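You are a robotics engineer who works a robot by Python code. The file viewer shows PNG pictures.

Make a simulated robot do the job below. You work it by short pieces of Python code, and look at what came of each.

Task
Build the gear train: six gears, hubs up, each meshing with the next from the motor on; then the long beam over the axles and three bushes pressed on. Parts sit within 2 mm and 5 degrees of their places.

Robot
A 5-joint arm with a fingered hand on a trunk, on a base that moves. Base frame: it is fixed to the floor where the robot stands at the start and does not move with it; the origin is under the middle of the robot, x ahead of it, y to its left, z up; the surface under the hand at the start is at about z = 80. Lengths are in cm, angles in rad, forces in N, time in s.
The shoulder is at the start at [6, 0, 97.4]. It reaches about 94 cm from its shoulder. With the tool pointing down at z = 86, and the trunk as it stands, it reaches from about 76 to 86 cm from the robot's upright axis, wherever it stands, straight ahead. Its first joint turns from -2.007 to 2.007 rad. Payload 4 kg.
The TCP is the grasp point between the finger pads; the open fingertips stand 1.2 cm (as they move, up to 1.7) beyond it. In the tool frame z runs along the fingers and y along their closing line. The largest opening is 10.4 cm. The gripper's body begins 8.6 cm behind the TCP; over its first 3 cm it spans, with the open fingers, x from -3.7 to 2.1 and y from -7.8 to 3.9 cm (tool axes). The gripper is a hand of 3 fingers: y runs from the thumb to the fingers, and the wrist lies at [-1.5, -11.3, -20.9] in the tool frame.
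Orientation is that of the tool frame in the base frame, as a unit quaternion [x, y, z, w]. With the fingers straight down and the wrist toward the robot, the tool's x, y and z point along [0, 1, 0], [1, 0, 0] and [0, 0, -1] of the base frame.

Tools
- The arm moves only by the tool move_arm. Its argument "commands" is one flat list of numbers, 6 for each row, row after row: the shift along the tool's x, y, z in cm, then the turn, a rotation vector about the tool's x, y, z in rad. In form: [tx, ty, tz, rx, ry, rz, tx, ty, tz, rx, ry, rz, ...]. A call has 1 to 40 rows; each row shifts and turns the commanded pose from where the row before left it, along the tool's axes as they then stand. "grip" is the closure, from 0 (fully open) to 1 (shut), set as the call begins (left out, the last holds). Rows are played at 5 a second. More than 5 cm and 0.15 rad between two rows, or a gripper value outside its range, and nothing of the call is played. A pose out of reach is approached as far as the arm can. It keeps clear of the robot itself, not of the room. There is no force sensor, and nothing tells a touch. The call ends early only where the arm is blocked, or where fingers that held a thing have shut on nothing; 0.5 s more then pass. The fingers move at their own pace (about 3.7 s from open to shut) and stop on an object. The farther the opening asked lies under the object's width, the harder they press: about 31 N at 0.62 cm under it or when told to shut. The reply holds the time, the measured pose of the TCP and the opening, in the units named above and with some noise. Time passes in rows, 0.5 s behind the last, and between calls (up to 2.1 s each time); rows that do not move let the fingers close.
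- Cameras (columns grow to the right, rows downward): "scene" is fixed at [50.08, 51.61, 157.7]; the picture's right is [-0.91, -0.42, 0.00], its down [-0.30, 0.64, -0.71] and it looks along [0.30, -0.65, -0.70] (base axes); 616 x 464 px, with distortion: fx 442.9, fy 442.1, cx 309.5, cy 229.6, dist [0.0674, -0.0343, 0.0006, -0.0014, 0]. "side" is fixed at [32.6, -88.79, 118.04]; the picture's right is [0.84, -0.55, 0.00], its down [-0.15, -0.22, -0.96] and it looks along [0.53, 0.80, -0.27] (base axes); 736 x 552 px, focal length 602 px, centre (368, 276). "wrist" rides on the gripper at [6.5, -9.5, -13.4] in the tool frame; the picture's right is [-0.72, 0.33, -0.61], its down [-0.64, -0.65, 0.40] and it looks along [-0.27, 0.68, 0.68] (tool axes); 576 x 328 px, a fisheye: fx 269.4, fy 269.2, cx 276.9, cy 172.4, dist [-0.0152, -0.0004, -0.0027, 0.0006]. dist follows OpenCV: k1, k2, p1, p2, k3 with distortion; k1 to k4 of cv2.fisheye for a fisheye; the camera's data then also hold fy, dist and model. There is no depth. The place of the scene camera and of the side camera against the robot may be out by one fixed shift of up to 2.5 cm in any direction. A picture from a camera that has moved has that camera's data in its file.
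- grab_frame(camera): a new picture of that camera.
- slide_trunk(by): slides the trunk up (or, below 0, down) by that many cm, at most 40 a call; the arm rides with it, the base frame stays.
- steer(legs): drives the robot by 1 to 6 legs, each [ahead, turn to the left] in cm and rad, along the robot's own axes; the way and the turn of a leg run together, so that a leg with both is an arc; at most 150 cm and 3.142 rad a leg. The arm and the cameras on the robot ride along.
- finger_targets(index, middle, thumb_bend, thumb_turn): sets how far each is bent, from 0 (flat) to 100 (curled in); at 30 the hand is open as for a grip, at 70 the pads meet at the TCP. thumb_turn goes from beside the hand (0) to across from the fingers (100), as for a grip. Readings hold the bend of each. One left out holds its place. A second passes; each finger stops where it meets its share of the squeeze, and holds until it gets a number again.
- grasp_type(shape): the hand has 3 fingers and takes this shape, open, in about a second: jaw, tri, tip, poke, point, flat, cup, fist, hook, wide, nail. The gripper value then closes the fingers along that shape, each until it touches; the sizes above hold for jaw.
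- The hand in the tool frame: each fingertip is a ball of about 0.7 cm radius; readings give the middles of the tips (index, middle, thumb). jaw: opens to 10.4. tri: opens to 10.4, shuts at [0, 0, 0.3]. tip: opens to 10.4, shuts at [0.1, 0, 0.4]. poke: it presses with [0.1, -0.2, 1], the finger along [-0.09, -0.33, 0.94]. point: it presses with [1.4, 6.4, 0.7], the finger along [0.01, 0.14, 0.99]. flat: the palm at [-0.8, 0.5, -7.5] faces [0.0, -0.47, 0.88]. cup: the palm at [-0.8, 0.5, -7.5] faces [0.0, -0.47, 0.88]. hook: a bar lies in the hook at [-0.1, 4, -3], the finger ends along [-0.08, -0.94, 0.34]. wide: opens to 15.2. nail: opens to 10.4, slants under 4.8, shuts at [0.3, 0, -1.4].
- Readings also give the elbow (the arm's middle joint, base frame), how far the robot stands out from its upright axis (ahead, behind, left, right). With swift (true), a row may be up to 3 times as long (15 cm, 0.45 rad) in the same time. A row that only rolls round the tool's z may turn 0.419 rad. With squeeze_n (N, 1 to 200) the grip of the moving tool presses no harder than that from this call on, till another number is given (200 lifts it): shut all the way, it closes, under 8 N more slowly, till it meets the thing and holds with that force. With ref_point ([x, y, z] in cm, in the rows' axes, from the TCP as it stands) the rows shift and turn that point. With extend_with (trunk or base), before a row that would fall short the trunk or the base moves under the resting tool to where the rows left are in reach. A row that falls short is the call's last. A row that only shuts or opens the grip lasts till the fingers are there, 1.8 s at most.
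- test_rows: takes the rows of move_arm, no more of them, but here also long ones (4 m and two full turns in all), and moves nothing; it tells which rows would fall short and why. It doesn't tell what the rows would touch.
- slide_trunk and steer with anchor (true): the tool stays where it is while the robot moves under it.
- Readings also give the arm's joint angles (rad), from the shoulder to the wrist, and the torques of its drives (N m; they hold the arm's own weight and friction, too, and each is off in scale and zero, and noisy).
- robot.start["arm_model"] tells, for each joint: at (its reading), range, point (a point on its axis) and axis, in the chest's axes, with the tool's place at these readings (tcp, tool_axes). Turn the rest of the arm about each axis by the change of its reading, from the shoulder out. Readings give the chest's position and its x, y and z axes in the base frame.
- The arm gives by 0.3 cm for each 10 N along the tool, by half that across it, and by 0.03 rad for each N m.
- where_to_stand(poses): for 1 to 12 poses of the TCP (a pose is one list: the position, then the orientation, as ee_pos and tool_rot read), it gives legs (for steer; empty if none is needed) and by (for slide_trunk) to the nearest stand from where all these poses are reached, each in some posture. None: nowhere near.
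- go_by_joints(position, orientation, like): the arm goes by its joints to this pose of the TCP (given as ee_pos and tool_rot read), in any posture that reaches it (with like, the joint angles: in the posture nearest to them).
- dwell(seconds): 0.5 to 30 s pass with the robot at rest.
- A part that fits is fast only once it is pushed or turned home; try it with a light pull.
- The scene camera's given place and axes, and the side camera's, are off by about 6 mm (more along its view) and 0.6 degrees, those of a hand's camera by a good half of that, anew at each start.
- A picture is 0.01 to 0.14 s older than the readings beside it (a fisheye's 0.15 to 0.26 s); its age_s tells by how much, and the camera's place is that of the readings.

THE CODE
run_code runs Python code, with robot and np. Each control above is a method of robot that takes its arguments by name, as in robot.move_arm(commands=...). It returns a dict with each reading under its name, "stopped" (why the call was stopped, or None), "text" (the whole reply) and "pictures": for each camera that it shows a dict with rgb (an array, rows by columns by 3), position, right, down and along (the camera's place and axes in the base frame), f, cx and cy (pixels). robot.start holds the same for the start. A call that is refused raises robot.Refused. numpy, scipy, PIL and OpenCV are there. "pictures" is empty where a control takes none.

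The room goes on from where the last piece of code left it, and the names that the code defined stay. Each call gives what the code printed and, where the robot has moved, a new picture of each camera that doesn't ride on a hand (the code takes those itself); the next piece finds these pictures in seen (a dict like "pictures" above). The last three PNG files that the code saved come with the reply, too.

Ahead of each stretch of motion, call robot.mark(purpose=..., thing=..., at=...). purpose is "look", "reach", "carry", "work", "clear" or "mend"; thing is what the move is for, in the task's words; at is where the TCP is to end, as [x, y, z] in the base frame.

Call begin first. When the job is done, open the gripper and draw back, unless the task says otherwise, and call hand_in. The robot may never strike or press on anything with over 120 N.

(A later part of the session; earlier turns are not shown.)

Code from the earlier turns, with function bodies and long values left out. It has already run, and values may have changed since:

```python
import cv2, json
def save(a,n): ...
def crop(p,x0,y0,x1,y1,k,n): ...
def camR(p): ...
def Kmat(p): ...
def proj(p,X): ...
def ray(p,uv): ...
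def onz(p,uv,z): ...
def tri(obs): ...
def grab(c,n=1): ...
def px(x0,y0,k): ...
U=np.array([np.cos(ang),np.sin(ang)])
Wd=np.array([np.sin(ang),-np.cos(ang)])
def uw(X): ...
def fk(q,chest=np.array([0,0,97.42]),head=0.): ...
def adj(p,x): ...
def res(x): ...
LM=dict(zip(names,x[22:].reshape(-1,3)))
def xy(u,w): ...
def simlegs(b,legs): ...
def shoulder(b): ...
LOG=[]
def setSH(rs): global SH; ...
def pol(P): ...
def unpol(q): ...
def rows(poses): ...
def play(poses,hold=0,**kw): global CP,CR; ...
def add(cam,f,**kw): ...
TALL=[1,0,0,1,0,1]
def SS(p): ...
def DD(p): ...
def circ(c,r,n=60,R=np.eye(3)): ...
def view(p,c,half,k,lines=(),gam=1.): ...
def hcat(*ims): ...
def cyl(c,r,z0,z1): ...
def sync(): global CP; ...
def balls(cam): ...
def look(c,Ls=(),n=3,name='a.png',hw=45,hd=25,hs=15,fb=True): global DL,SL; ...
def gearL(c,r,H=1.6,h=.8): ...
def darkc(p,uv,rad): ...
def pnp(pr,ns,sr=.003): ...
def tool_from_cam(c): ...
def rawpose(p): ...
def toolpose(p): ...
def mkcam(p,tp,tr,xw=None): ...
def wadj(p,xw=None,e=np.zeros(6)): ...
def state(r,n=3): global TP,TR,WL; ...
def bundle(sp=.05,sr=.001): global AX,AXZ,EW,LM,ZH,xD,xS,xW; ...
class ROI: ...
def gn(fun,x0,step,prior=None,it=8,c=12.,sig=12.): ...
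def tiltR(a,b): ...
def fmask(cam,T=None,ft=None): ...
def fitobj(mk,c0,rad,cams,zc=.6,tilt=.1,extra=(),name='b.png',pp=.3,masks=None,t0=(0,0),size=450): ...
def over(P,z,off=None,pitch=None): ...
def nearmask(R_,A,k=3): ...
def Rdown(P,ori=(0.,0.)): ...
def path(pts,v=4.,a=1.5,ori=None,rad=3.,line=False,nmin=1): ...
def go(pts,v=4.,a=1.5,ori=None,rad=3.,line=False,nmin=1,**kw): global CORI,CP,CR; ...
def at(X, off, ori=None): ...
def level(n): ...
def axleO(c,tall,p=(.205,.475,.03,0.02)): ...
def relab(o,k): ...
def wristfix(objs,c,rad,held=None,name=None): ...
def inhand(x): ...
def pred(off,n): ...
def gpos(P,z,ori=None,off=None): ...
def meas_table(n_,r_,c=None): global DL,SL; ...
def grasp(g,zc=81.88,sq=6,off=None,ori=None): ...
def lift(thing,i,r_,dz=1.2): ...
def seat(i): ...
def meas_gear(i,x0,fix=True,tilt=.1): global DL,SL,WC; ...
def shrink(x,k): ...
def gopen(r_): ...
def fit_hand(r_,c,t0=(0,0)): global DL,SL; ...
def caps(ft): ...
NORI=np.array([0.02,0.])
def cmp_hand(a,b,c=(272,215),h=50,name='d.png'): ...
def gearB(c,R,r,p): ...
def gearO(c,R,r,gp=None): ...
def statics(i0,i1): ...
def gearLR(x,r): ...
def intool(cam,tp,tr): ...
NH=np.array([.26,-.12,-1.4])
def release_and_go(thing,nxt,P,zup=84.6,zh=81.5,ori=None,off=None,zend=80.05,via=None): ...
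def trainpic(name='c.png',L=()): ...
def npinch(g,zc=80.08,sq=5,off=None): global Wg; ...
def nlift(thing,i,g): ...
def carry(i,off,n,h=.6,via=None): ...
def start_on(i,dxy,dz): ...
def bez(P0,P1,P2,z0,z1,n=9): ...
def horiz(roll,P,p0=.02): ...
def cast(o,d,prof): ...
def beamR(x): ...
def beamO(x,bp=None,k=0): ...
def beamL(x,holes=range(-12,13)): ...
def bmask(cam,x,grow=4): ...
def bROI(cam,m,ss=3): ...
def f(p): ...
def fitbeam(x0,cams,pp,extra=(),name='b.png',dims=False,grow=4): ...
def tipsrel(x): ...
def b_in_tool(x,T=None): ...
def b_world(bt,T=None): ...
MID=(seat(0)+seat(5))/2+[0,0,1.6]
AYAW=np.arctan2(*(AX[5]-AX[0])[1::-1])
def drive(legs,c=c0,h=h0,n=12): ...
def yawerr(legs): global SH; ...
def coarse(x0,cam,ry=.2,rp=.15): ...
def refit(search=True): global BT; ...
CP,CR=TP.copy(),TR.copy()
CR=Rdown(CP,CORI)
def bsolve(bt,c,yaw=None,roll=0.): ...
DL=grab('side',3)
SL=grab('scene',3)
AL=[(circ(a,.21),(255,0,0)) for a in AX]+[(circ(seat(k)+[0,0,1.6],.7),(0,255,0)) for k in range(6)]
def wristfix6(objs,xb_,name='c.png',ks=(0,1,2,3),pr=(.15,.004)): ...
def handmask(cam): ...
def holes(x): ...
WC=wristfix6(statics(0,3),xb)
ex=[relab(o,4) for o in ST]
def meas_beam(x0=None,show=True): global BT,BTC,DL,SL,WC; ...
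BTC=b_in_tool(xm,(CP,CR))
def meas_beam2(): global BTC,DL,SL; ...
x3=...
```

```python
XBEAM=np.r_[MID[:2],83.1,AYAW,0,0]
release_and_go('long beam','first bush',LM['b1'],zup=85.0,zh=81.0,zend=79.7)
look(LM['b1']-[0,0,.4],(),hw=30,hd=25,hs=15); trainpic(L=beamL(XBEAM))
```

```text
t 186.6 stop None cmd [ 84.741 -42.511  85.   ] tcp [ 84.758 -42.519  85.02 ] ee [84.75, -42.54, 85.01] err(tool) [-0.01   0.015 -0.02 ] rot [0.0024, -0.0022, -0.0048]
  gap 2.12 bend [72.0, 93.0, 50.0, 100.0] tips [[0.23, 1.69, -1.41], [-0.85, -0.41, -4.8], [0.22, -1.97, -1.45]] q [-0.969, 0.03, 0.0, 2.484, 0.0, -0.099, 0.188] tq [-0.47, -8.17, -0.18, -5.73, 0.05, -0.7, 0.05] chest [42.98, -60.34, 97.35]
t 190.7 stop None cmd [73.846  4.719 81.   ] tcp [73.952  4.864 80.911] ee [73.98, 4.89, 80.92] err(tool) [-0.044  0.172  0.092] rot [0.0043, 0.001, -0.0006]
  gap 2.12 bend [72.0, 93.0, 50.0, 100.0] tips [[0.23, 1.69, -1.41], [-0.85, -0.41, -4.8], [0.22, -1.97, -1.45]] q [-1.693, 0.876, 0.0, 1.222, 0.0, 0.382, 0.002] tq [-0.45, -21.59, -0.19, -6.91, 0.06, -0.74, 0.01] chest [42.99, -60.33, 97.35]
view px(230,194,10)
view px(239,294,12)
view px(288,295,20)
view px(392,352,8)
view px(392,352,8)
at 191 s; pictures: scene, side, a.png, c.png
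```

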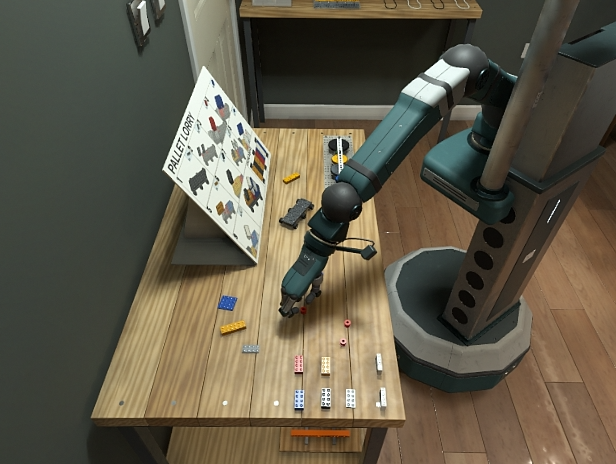

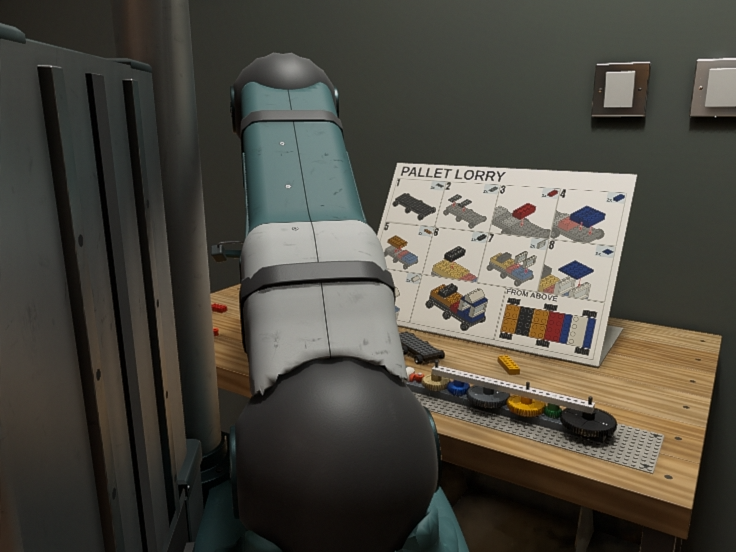

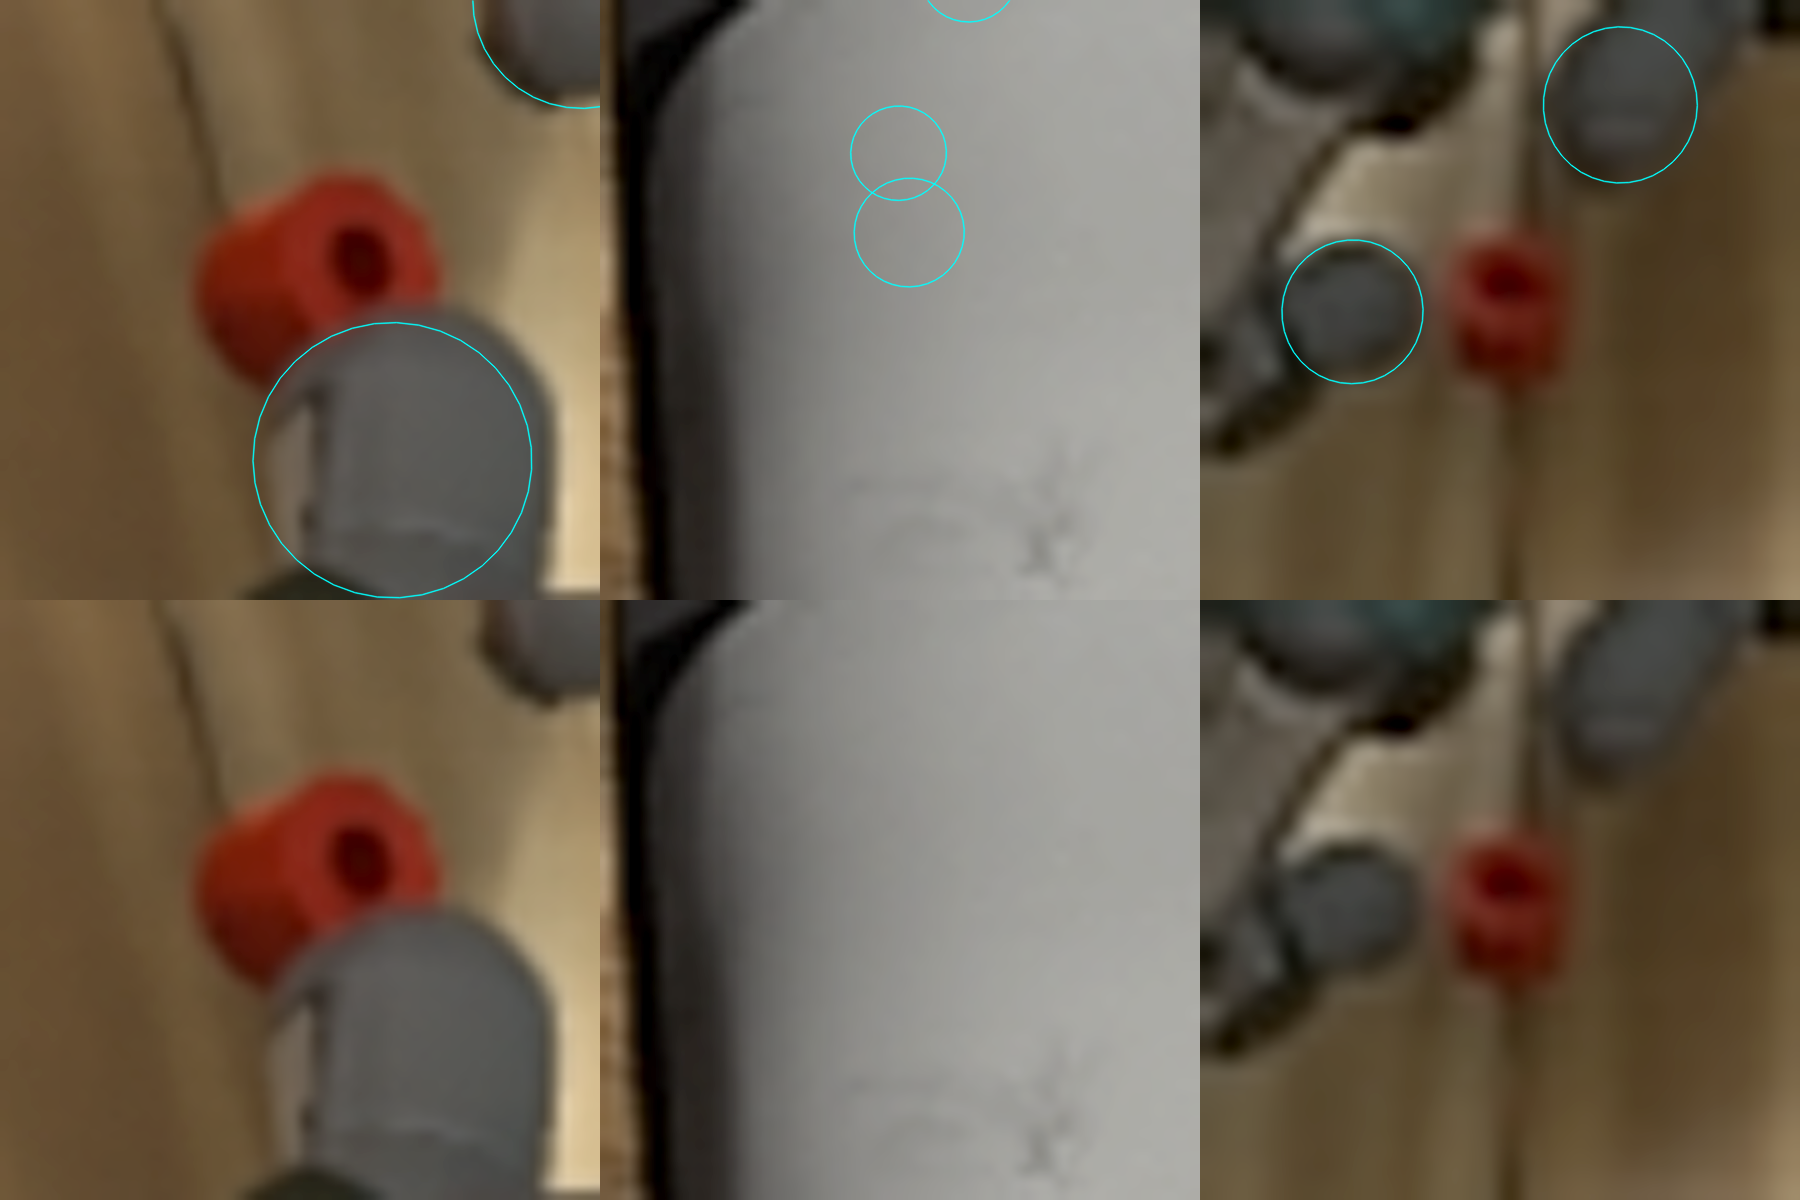

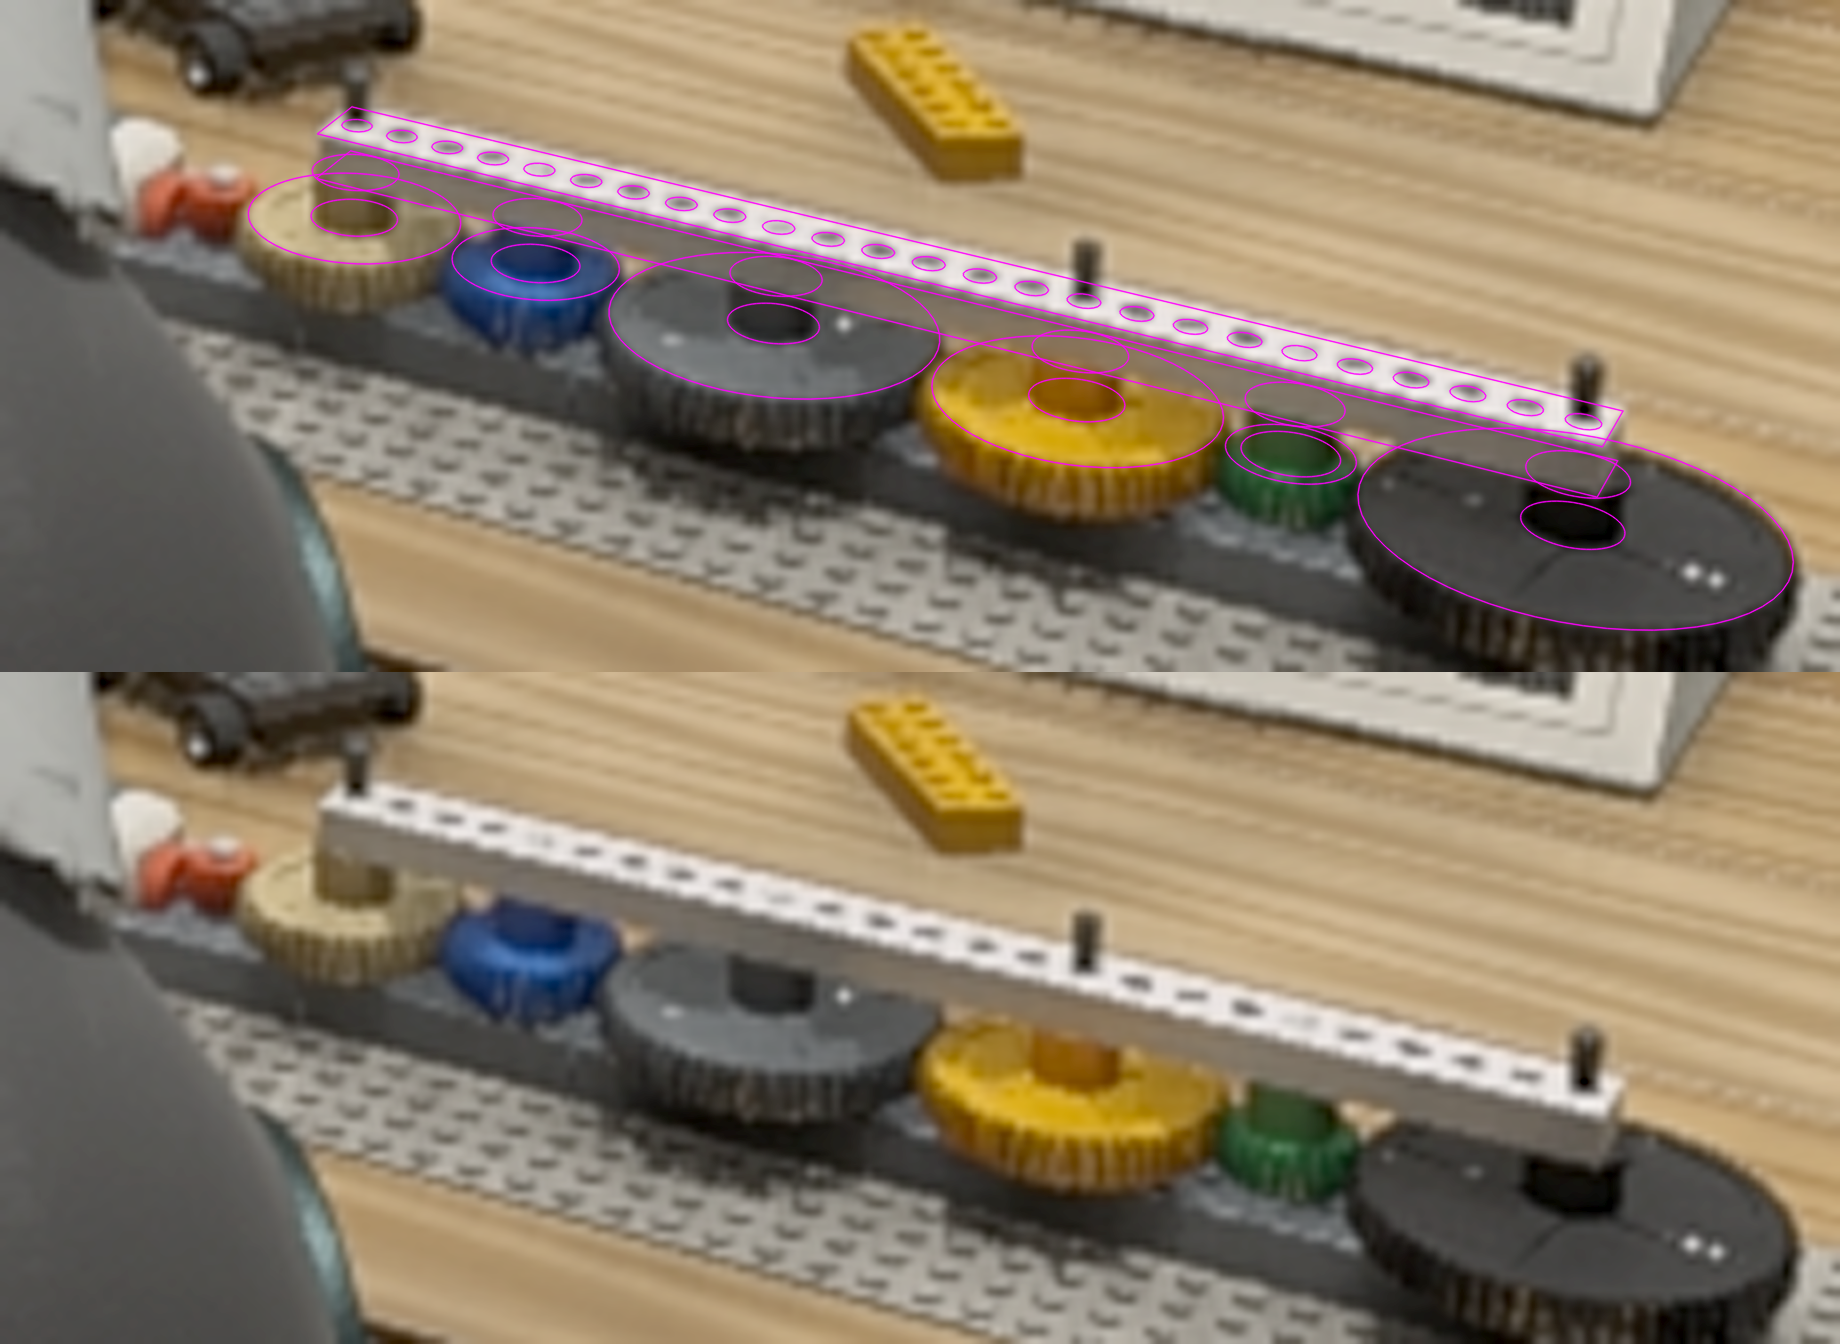

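```python
BD=[.55,.6,.95,.15,.23]
def bushO(c,R,bd=None):
    r0,r1,H,hf,rh=BD if bd is None else bd
    return (np.array(c),R,[(0,r0),(H-hf,r0),(H-hf,r1),(H,r1),(H,rh),(H,0)],[1,1,2,3,4])
def bushL(x):
    R=tiltR(*x[3:5]) if len(x)>3 else np.eye(3); c=np.array(x[:3]); return [circ(c,BD[0],40,R),circ(c+R[:,2]*BD[2],BD[1],40,R),circ(c+R[:,2]*BD[2],BD[4],40,R)]
w=wadj(WL); c=np.r_[onz(w,px(230,194,10)(360,260),80.97)[0][:2],80.02]
R_=ROI(w,c+[0,0,.5],1.1,mask=fmask(w),ss=4)
p,sd,cs=gn(lambda p:R_.resid(R_.layers([bushO(np.r_[p[:2],80.02],np.eye(3),p[2:])])),np.r_[c[:2],BD],[.02]*7,[.2,.2,.05,.05,.1,.03,.03],it=15); print(p,sd,c)
g=np.r_[p[:2],80.02]; print('in tool',TR.T@(g+[0,0,TP[2]+1.4-g[2]]-TP),g-LM['b1']); save(R_.show(500),'b.png')
```

```text
[73.631  4.868  0.591  0.606  1.045  0.149  0.253] [0.013 0.008 0.011 0.008 0.019 0.027 0.006] [73.686  4.931 80.02 ]
in tool [ 0.301 -0.094 -1.401] [ 0.081  0.189 -0.959]
at 191 s; pictures: b.png
```

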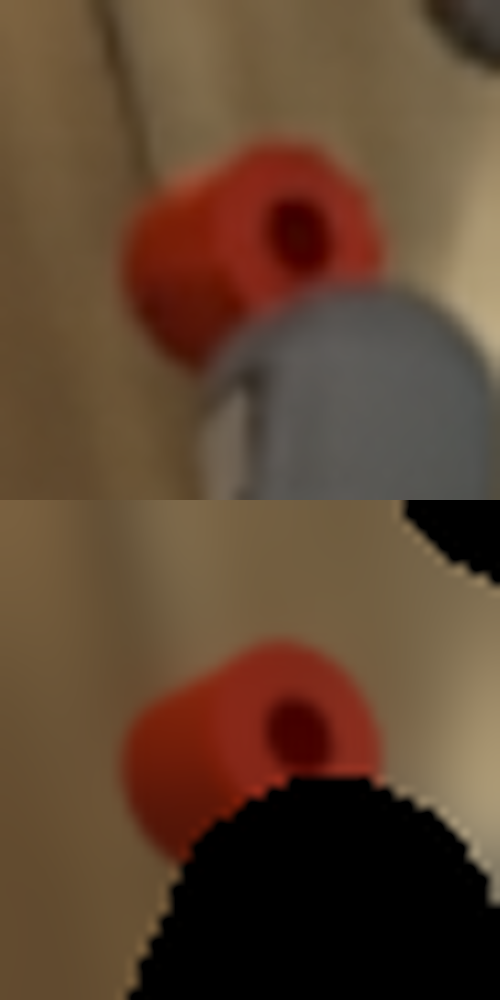

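```python
BD=[.575,.615,1.0,.15,.25]
def bush_table(c=None,name='b.png'):
    w=wadj(WL)
    if c is None: c=g
    # start from the red blob
    uv=proj(w,np.array(c)+[0,0,.5])[0]; 
    best=None
    for d in ([0,0],[.2,0],[-.2,0],[0,.2],[0,-.2]):
        R_=ROI(w,np.array(c)+[0,0,.5],1.15,mask=fmask(w),ss=3)
        p,sd,cs=gn(lambda p:R_.resid(R_.layers([bushO(np.r_[p,80.02],np.eye(3))])),np.array(c[:2])+d,[.03]*2,[.3,.3],it=12)
        if best is None or cs<best[0]: best=(cs,p,R_.show(400))
    x=np.r_[best[1],80.02]; save(best[2],name); print('bush',x,'cost',round(best[0]),'axis in tool',TR.T@(x+[0,0,TP[2]+1.4-x[2]]-TP),'foot in tool',TR.T@(x-TP)); return x
T=CP+CR@[.02,.03,0]; T[2]=79.75
go([T],v=.5,a=.3)
r=play([],hold=3,grip=1.0,squeeze_n=5); Wg=WL
g=bush_table(g); off,n=TR.T@(g-TP),TR.T@[0,0,1.]
if .55<r['finger_gap']<1.1:
    robot.mark(purpose='carry',thing='first bush',at=gpos(AX[3],83.5,NORI,NH).tolist())
    go([CP+[0,0,1.5]],v=.6,a=.35,hold=1); cmp_hand(Wg,WL)
```

```text
t 191.9 stop None cmd [73.839  4.755 79.75 ] tcp [73.749  4.788 79.647] ee [73.76, 4.76, 79.63] err(tool) [ 0.096 -0.005  0.103] rot [0.002, 0.0012, -0.0009]
  gap 2.12 bend [72.0, 93.0, 50.0, 100.0] tips [[0.23, 1.69, -1.41], [-0.85, -0.41, -4.8], [0.22, -1.97, -1.45]] q [-1.695, 0.892, 0.0, 1.23, 0.0, 0.356, 0.002] tq [-0.07, -21.16, -0.04, -7.27, 0.09, -0.68, 0.0] chest [42.99, -60.32, 97.35]
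t 193.6 stop None cmd [73.839  4.755 79.75 ] tcp [73.758  4.778 79.665] ee [73.77, 4.75, 79.65] err(tool) [ 0.084 -0.011  0.085] rot [0.0019, 0.0012, -0.0009]
  gap 0.65 bend [75.0, 99.0, 50.0, 100.0] tips [[0.44, 0.86, -1.28], [-0.86, -0.24, -5.46], [0.26, -1.33, -1.47]] q [-1.695, 0.892, 0.0, 1.23, 0.0, 0.356, 0.002] tq [-0.23, -21.52, -0.22, -7.04, 0.07, -0.6, 0.05] chest [42.99, -60.33, 97.35]
bush [73.494  4.828 80.02 ] cost 463 axis in tool [ 0.265 -0.026 -1.4  ] foot in tool [ 0.264 -0.045 -0.356]
t 194.8 stop None cmd [73.839  4.755 81.25 ] tcp [73.729  4.671 81.153] ee [73.72, 4.66, 81.13] err(tool) [ 0.07  -0.121  0.094] rot [0.0026, 0.0011, -0.0009]
  gap 0.62 bend [75.0, 99.0, 50.0, 100.0] tips [[0.44, 0.86, -1.28], [-0.76, -0.23, -5.73], [0.26, -1.33, -1.47]] q [-1.695, 0.867, 0.0, 1.232, 0.0, 0.38, 0.002] tq [-0.19, -20.77, -0.24, -7.37, 0.05, -0.7, 0.03] chest [42.99, -60.33, 97.35]
view px(222,165,6)
view px(222,165,6)
at 195 s; pictures: scene, side, b.png, d.png
```

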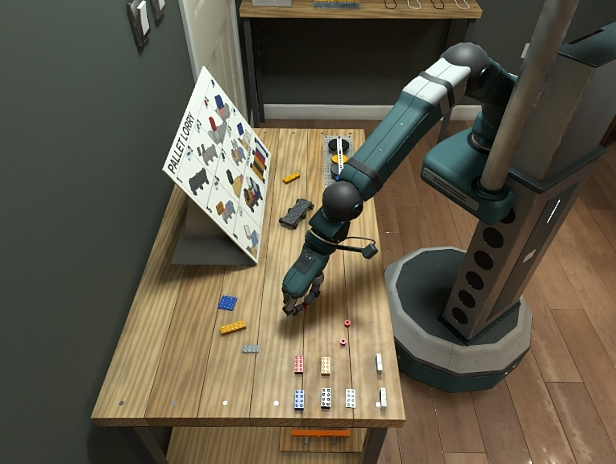

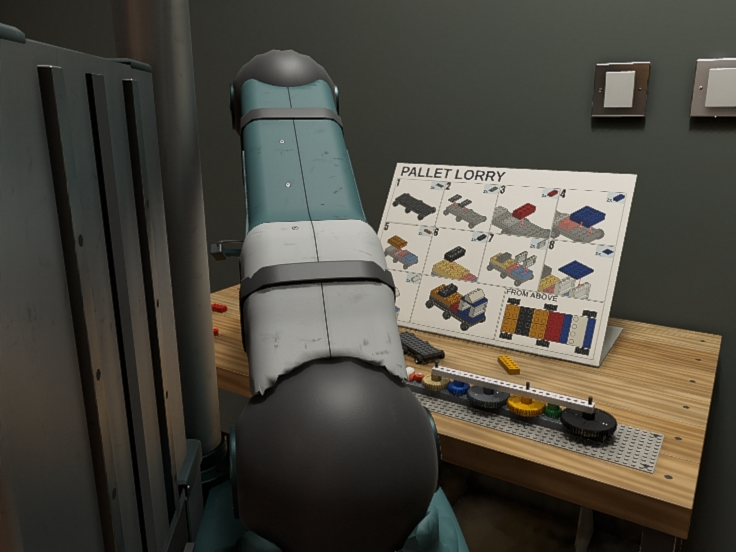

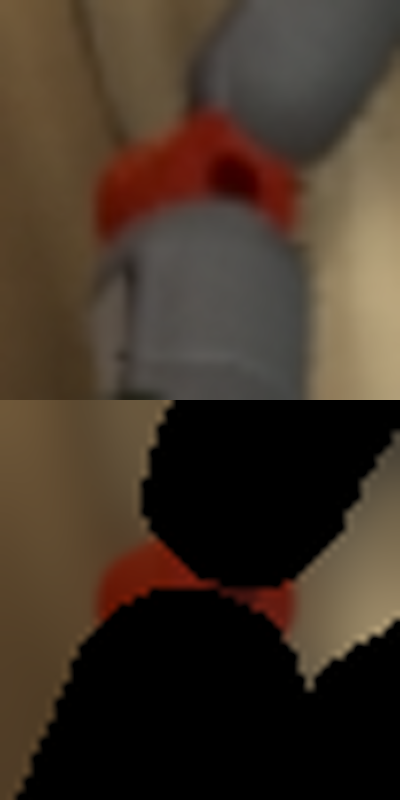

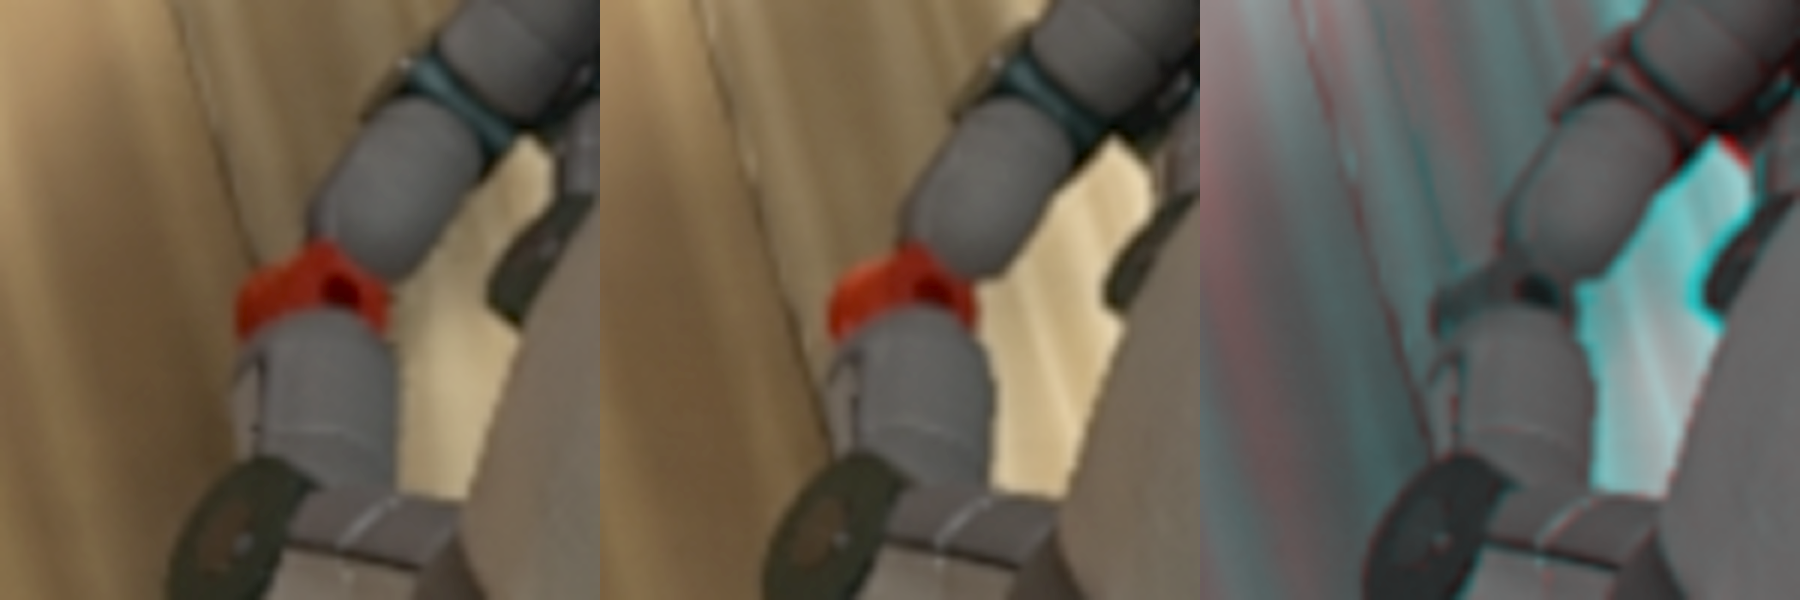

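```python
Wp=WL; r=robot.dwell(seconds=1.); state(r)
def cmp2(*ps,name='d.png'): save(hcat(*[view(p,(274,213),25,12,(),.7) for p in ps]),name)
cmp2(Wg,Wp,WL); SL=grab('scene',4)
save(hcat(view(SS(SL),TP+TR@off+[0,0,.5],15,20,bushL(TP+TR@off),.7),view(SS(SL),TP+TR@off+[0,0,.5],15,20,(),.7)),'a.png')
```

```text
t 195.8 stop None cmd [73.839  4.755 81.25 ] tcp [73.733  4.683 81.134] ee [73.72, 4.66, 81.09] err(tool) [ 0.072 -0.109  0.114] rot [0.002, 0.0011, -0.0009]
  gap 0.62 bend [75.0, 99.0, 50.0, 100.0] tips [[0.44, 0.86, -1.28], [-0.76, -0.23, -5.73], [0.26, -1.33, -1.47]] q [-1.695, 0.867, 0.0, 1.23, 0.0, 0.38, 0.002] tq [-0.2, -21.57, -0.07, -7.15, 0.01, -0.71, 0.02] chest [42.99, -60.32, 97.35]
view px(249,188,12)
view px(249,188,12)
view px(249,188,12)
view px(288,291,20)
view px(288,291,20)
at 196 s; pictures: scene, side, d.png, a.png
```

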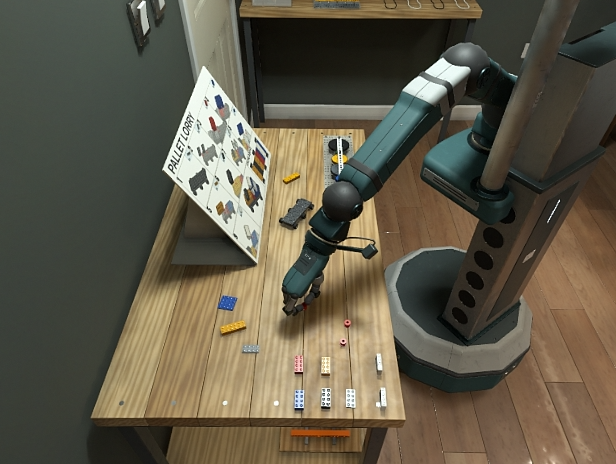

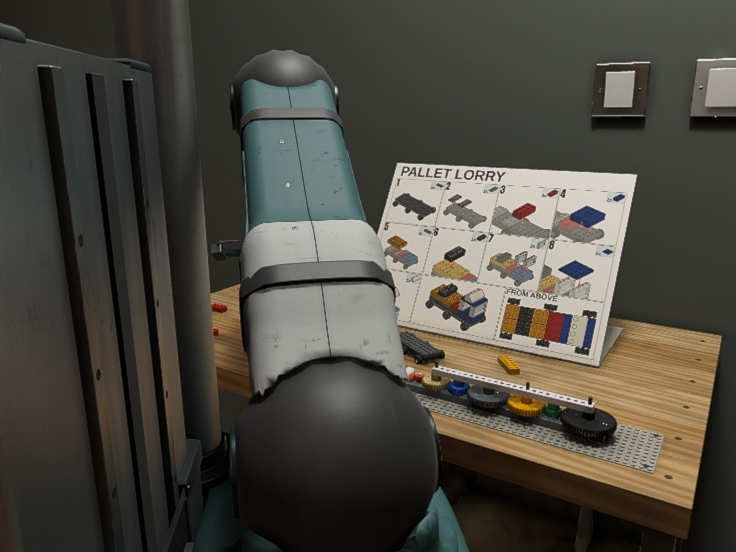

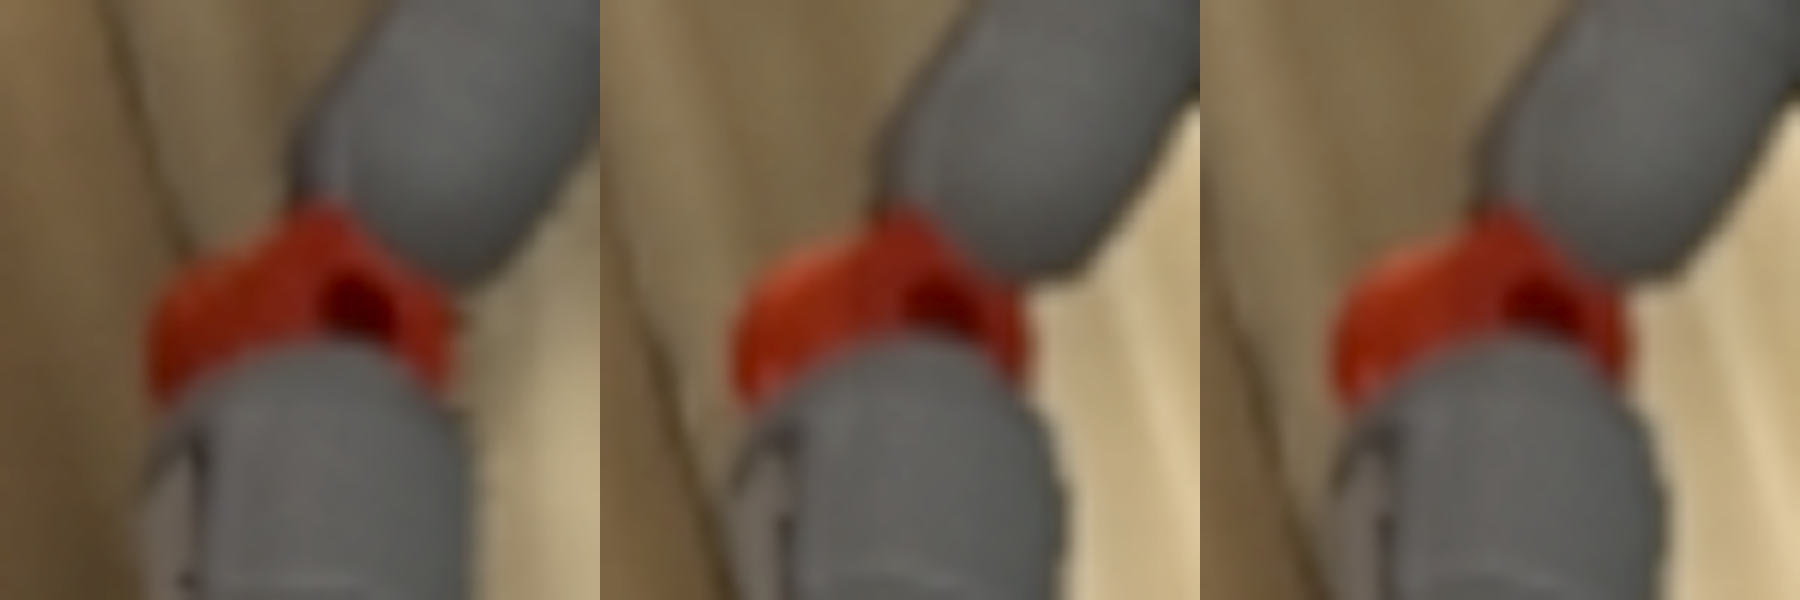

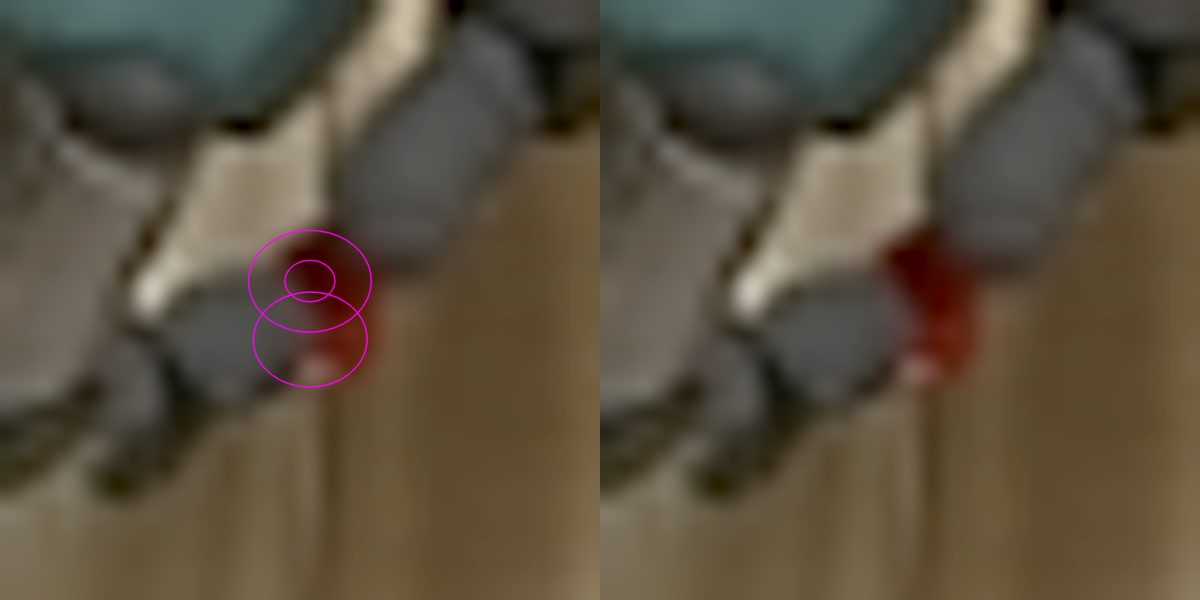

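```python
def redmask(cam):
    f=cam['f32']; red=(f[...,0]>2.0*f[...,1]+4)&(f[...,0]>2.0*f[...,2]+4); return handmask(cam)&~red
def BST(): return [relab(axleO(seat(k),TALL[k]),8) for k in range(6)]+[beamO(XBEAM,None,4)]
def wristfixB(i,held):
    cam=wadj(WL); c=AX[i]-[0,0,.8]; m=bmask(cam,XBEAM,2); ma=np.zeros(m.shape,np.uint8)
    cv2.circle(ma,tuple(int(v) for v in proj(cam,c)[0]),60,1,-1); m2=np.zeros(m.shape,np.uint8); cv2.circle(m2,tuple(int(v) for v in proj(cam,AX[i]-[0,0,.3])[0]),10,1,-1)
    m=((m&(ma>0))|(m2>0))&~fmask(cam); R_=bROI(cam,m,3); objs=BST()
    R_.ok&=~(cv2.dilate((R_.layers([held])[...,0]<.8).astype(np.uint8),np.ones((5,5),np.uint8))>0)
    x,sd,cs=gn(lambda x:R_.resid(R_.layers(objs,o=cam['position']+x)),np.array([-.08,0,.03]),[.02]*3,[.03]*3,it=10)
    print('wrist shift',x); return wadj(WL,None,np.r_[x,0,0,0]),R_.show(330)
def meas_bush(i,c0,tilt=.003,pp=.1):
    global DL,SL,WC
    DL=grab('side',4);SL=grab('scene',4); WC,im=wristfixB(i,bushO(c0,np.eye(3),[.7,.7,1.1,.1,.2])); c1=c0+WC['T'][0]-TP; cams=[WC,DD(DL),SS(SL)]
    x=fitobj(lambda c,R:bushO(c,R),c1,1.,cams,zc=.4,extra=BST(),tilt=tilt,pp=pp,size=330,masks=[redmask(c) for c in cams]); save(im,'c.png')
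    d=x[:3]-AX[i]; d1=c1-AX[i]; print('foot vs axle top: u %.3f w %.3f z %.3f'%(d[:2]@U,d[:2]@Wd,d[2]),'| predicted u %.3f w %.3f z %.3f'%(d1[:2]@U,d1[:2]@Wd,d1[2]),'| above beam',round(x[2]-83.88,3),'| in tool',TR.T@(x[:3]-WC['T'][0]))
    Ls=bushL(x)+[(circ(AX[i],.21),(0,255,0)),(circ(np.r_[AX[i][:2],83.88],.24),(0,255,0))]; c=x[:3]
    save(np.vstack([hcat(*[view(cm,c,h,300//h,L,.65) for cm,h in zip(cams,(33,20,12))]) for L in(Ls,())]),'a.png'); return x
def bcarry(i,off,n,h=.45):
    ori=level(n); T=at(AX[i]+[0,0,h],off,ori)
    go([CP+np.r_[Wd-.3*U,4.5],np.r_[T[:2]-1.5*Wd,86.6],T],v=3.2,a=.9,rad=2.5,ori=ori,hold=2,line=True)
    x=meas_bush(i,TP+TR@off); return x
off=off+[.07,0,.05]; Wp=WL
x=bcarry(3,off,n)
```

```text
t 200.5 stop None cmd [ 85.734 -44.912  84.947] tcp [ 85.72  -44.985  85.021] ee [85.7, -44.98, 85.01] err(tool) [-0.061 -0.04  -0.075] rot [-0.0005, -0.0031, -0.0042]
  gap 0.62 bend [75.0, 99.0, 50.0, 100.0] tips [[0.44, 0.86, -1.28], [-0.76, -0.23, -5.73], [0.26, -1.33, -1.47]] q [-0.92, 0.035, 0.0, 2.433, 0.0, 0.009, -0.003] tq [0.29, -8.75, -0.1, -5.62, 0.04, -0.72, -0.03] chest [42.98, -60.34, 97.35]
wrist shift [-0.207  0.115  0.07 ]
fit [ 85.486 -44.666  85.222   0.001   0.   ] sd [0.011 0.005 0.009 0.003 0.003] cost 2261.0
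foot vs axle top: u -0.077 w 0.008 z 0.420 | predicted u -0.185 w -0.131 z 0.592 | above beam 1.342 | in tool [ 0.197  0.061 -0.131]
view px(235,186,9)
view px(508,359,15)
view px(328,137,25)
view px(235,186,9)
view px(508,359,15)
view px(328,137,25)
at 201 s; pictures: scene, side, b.png, c.png, a.png
```

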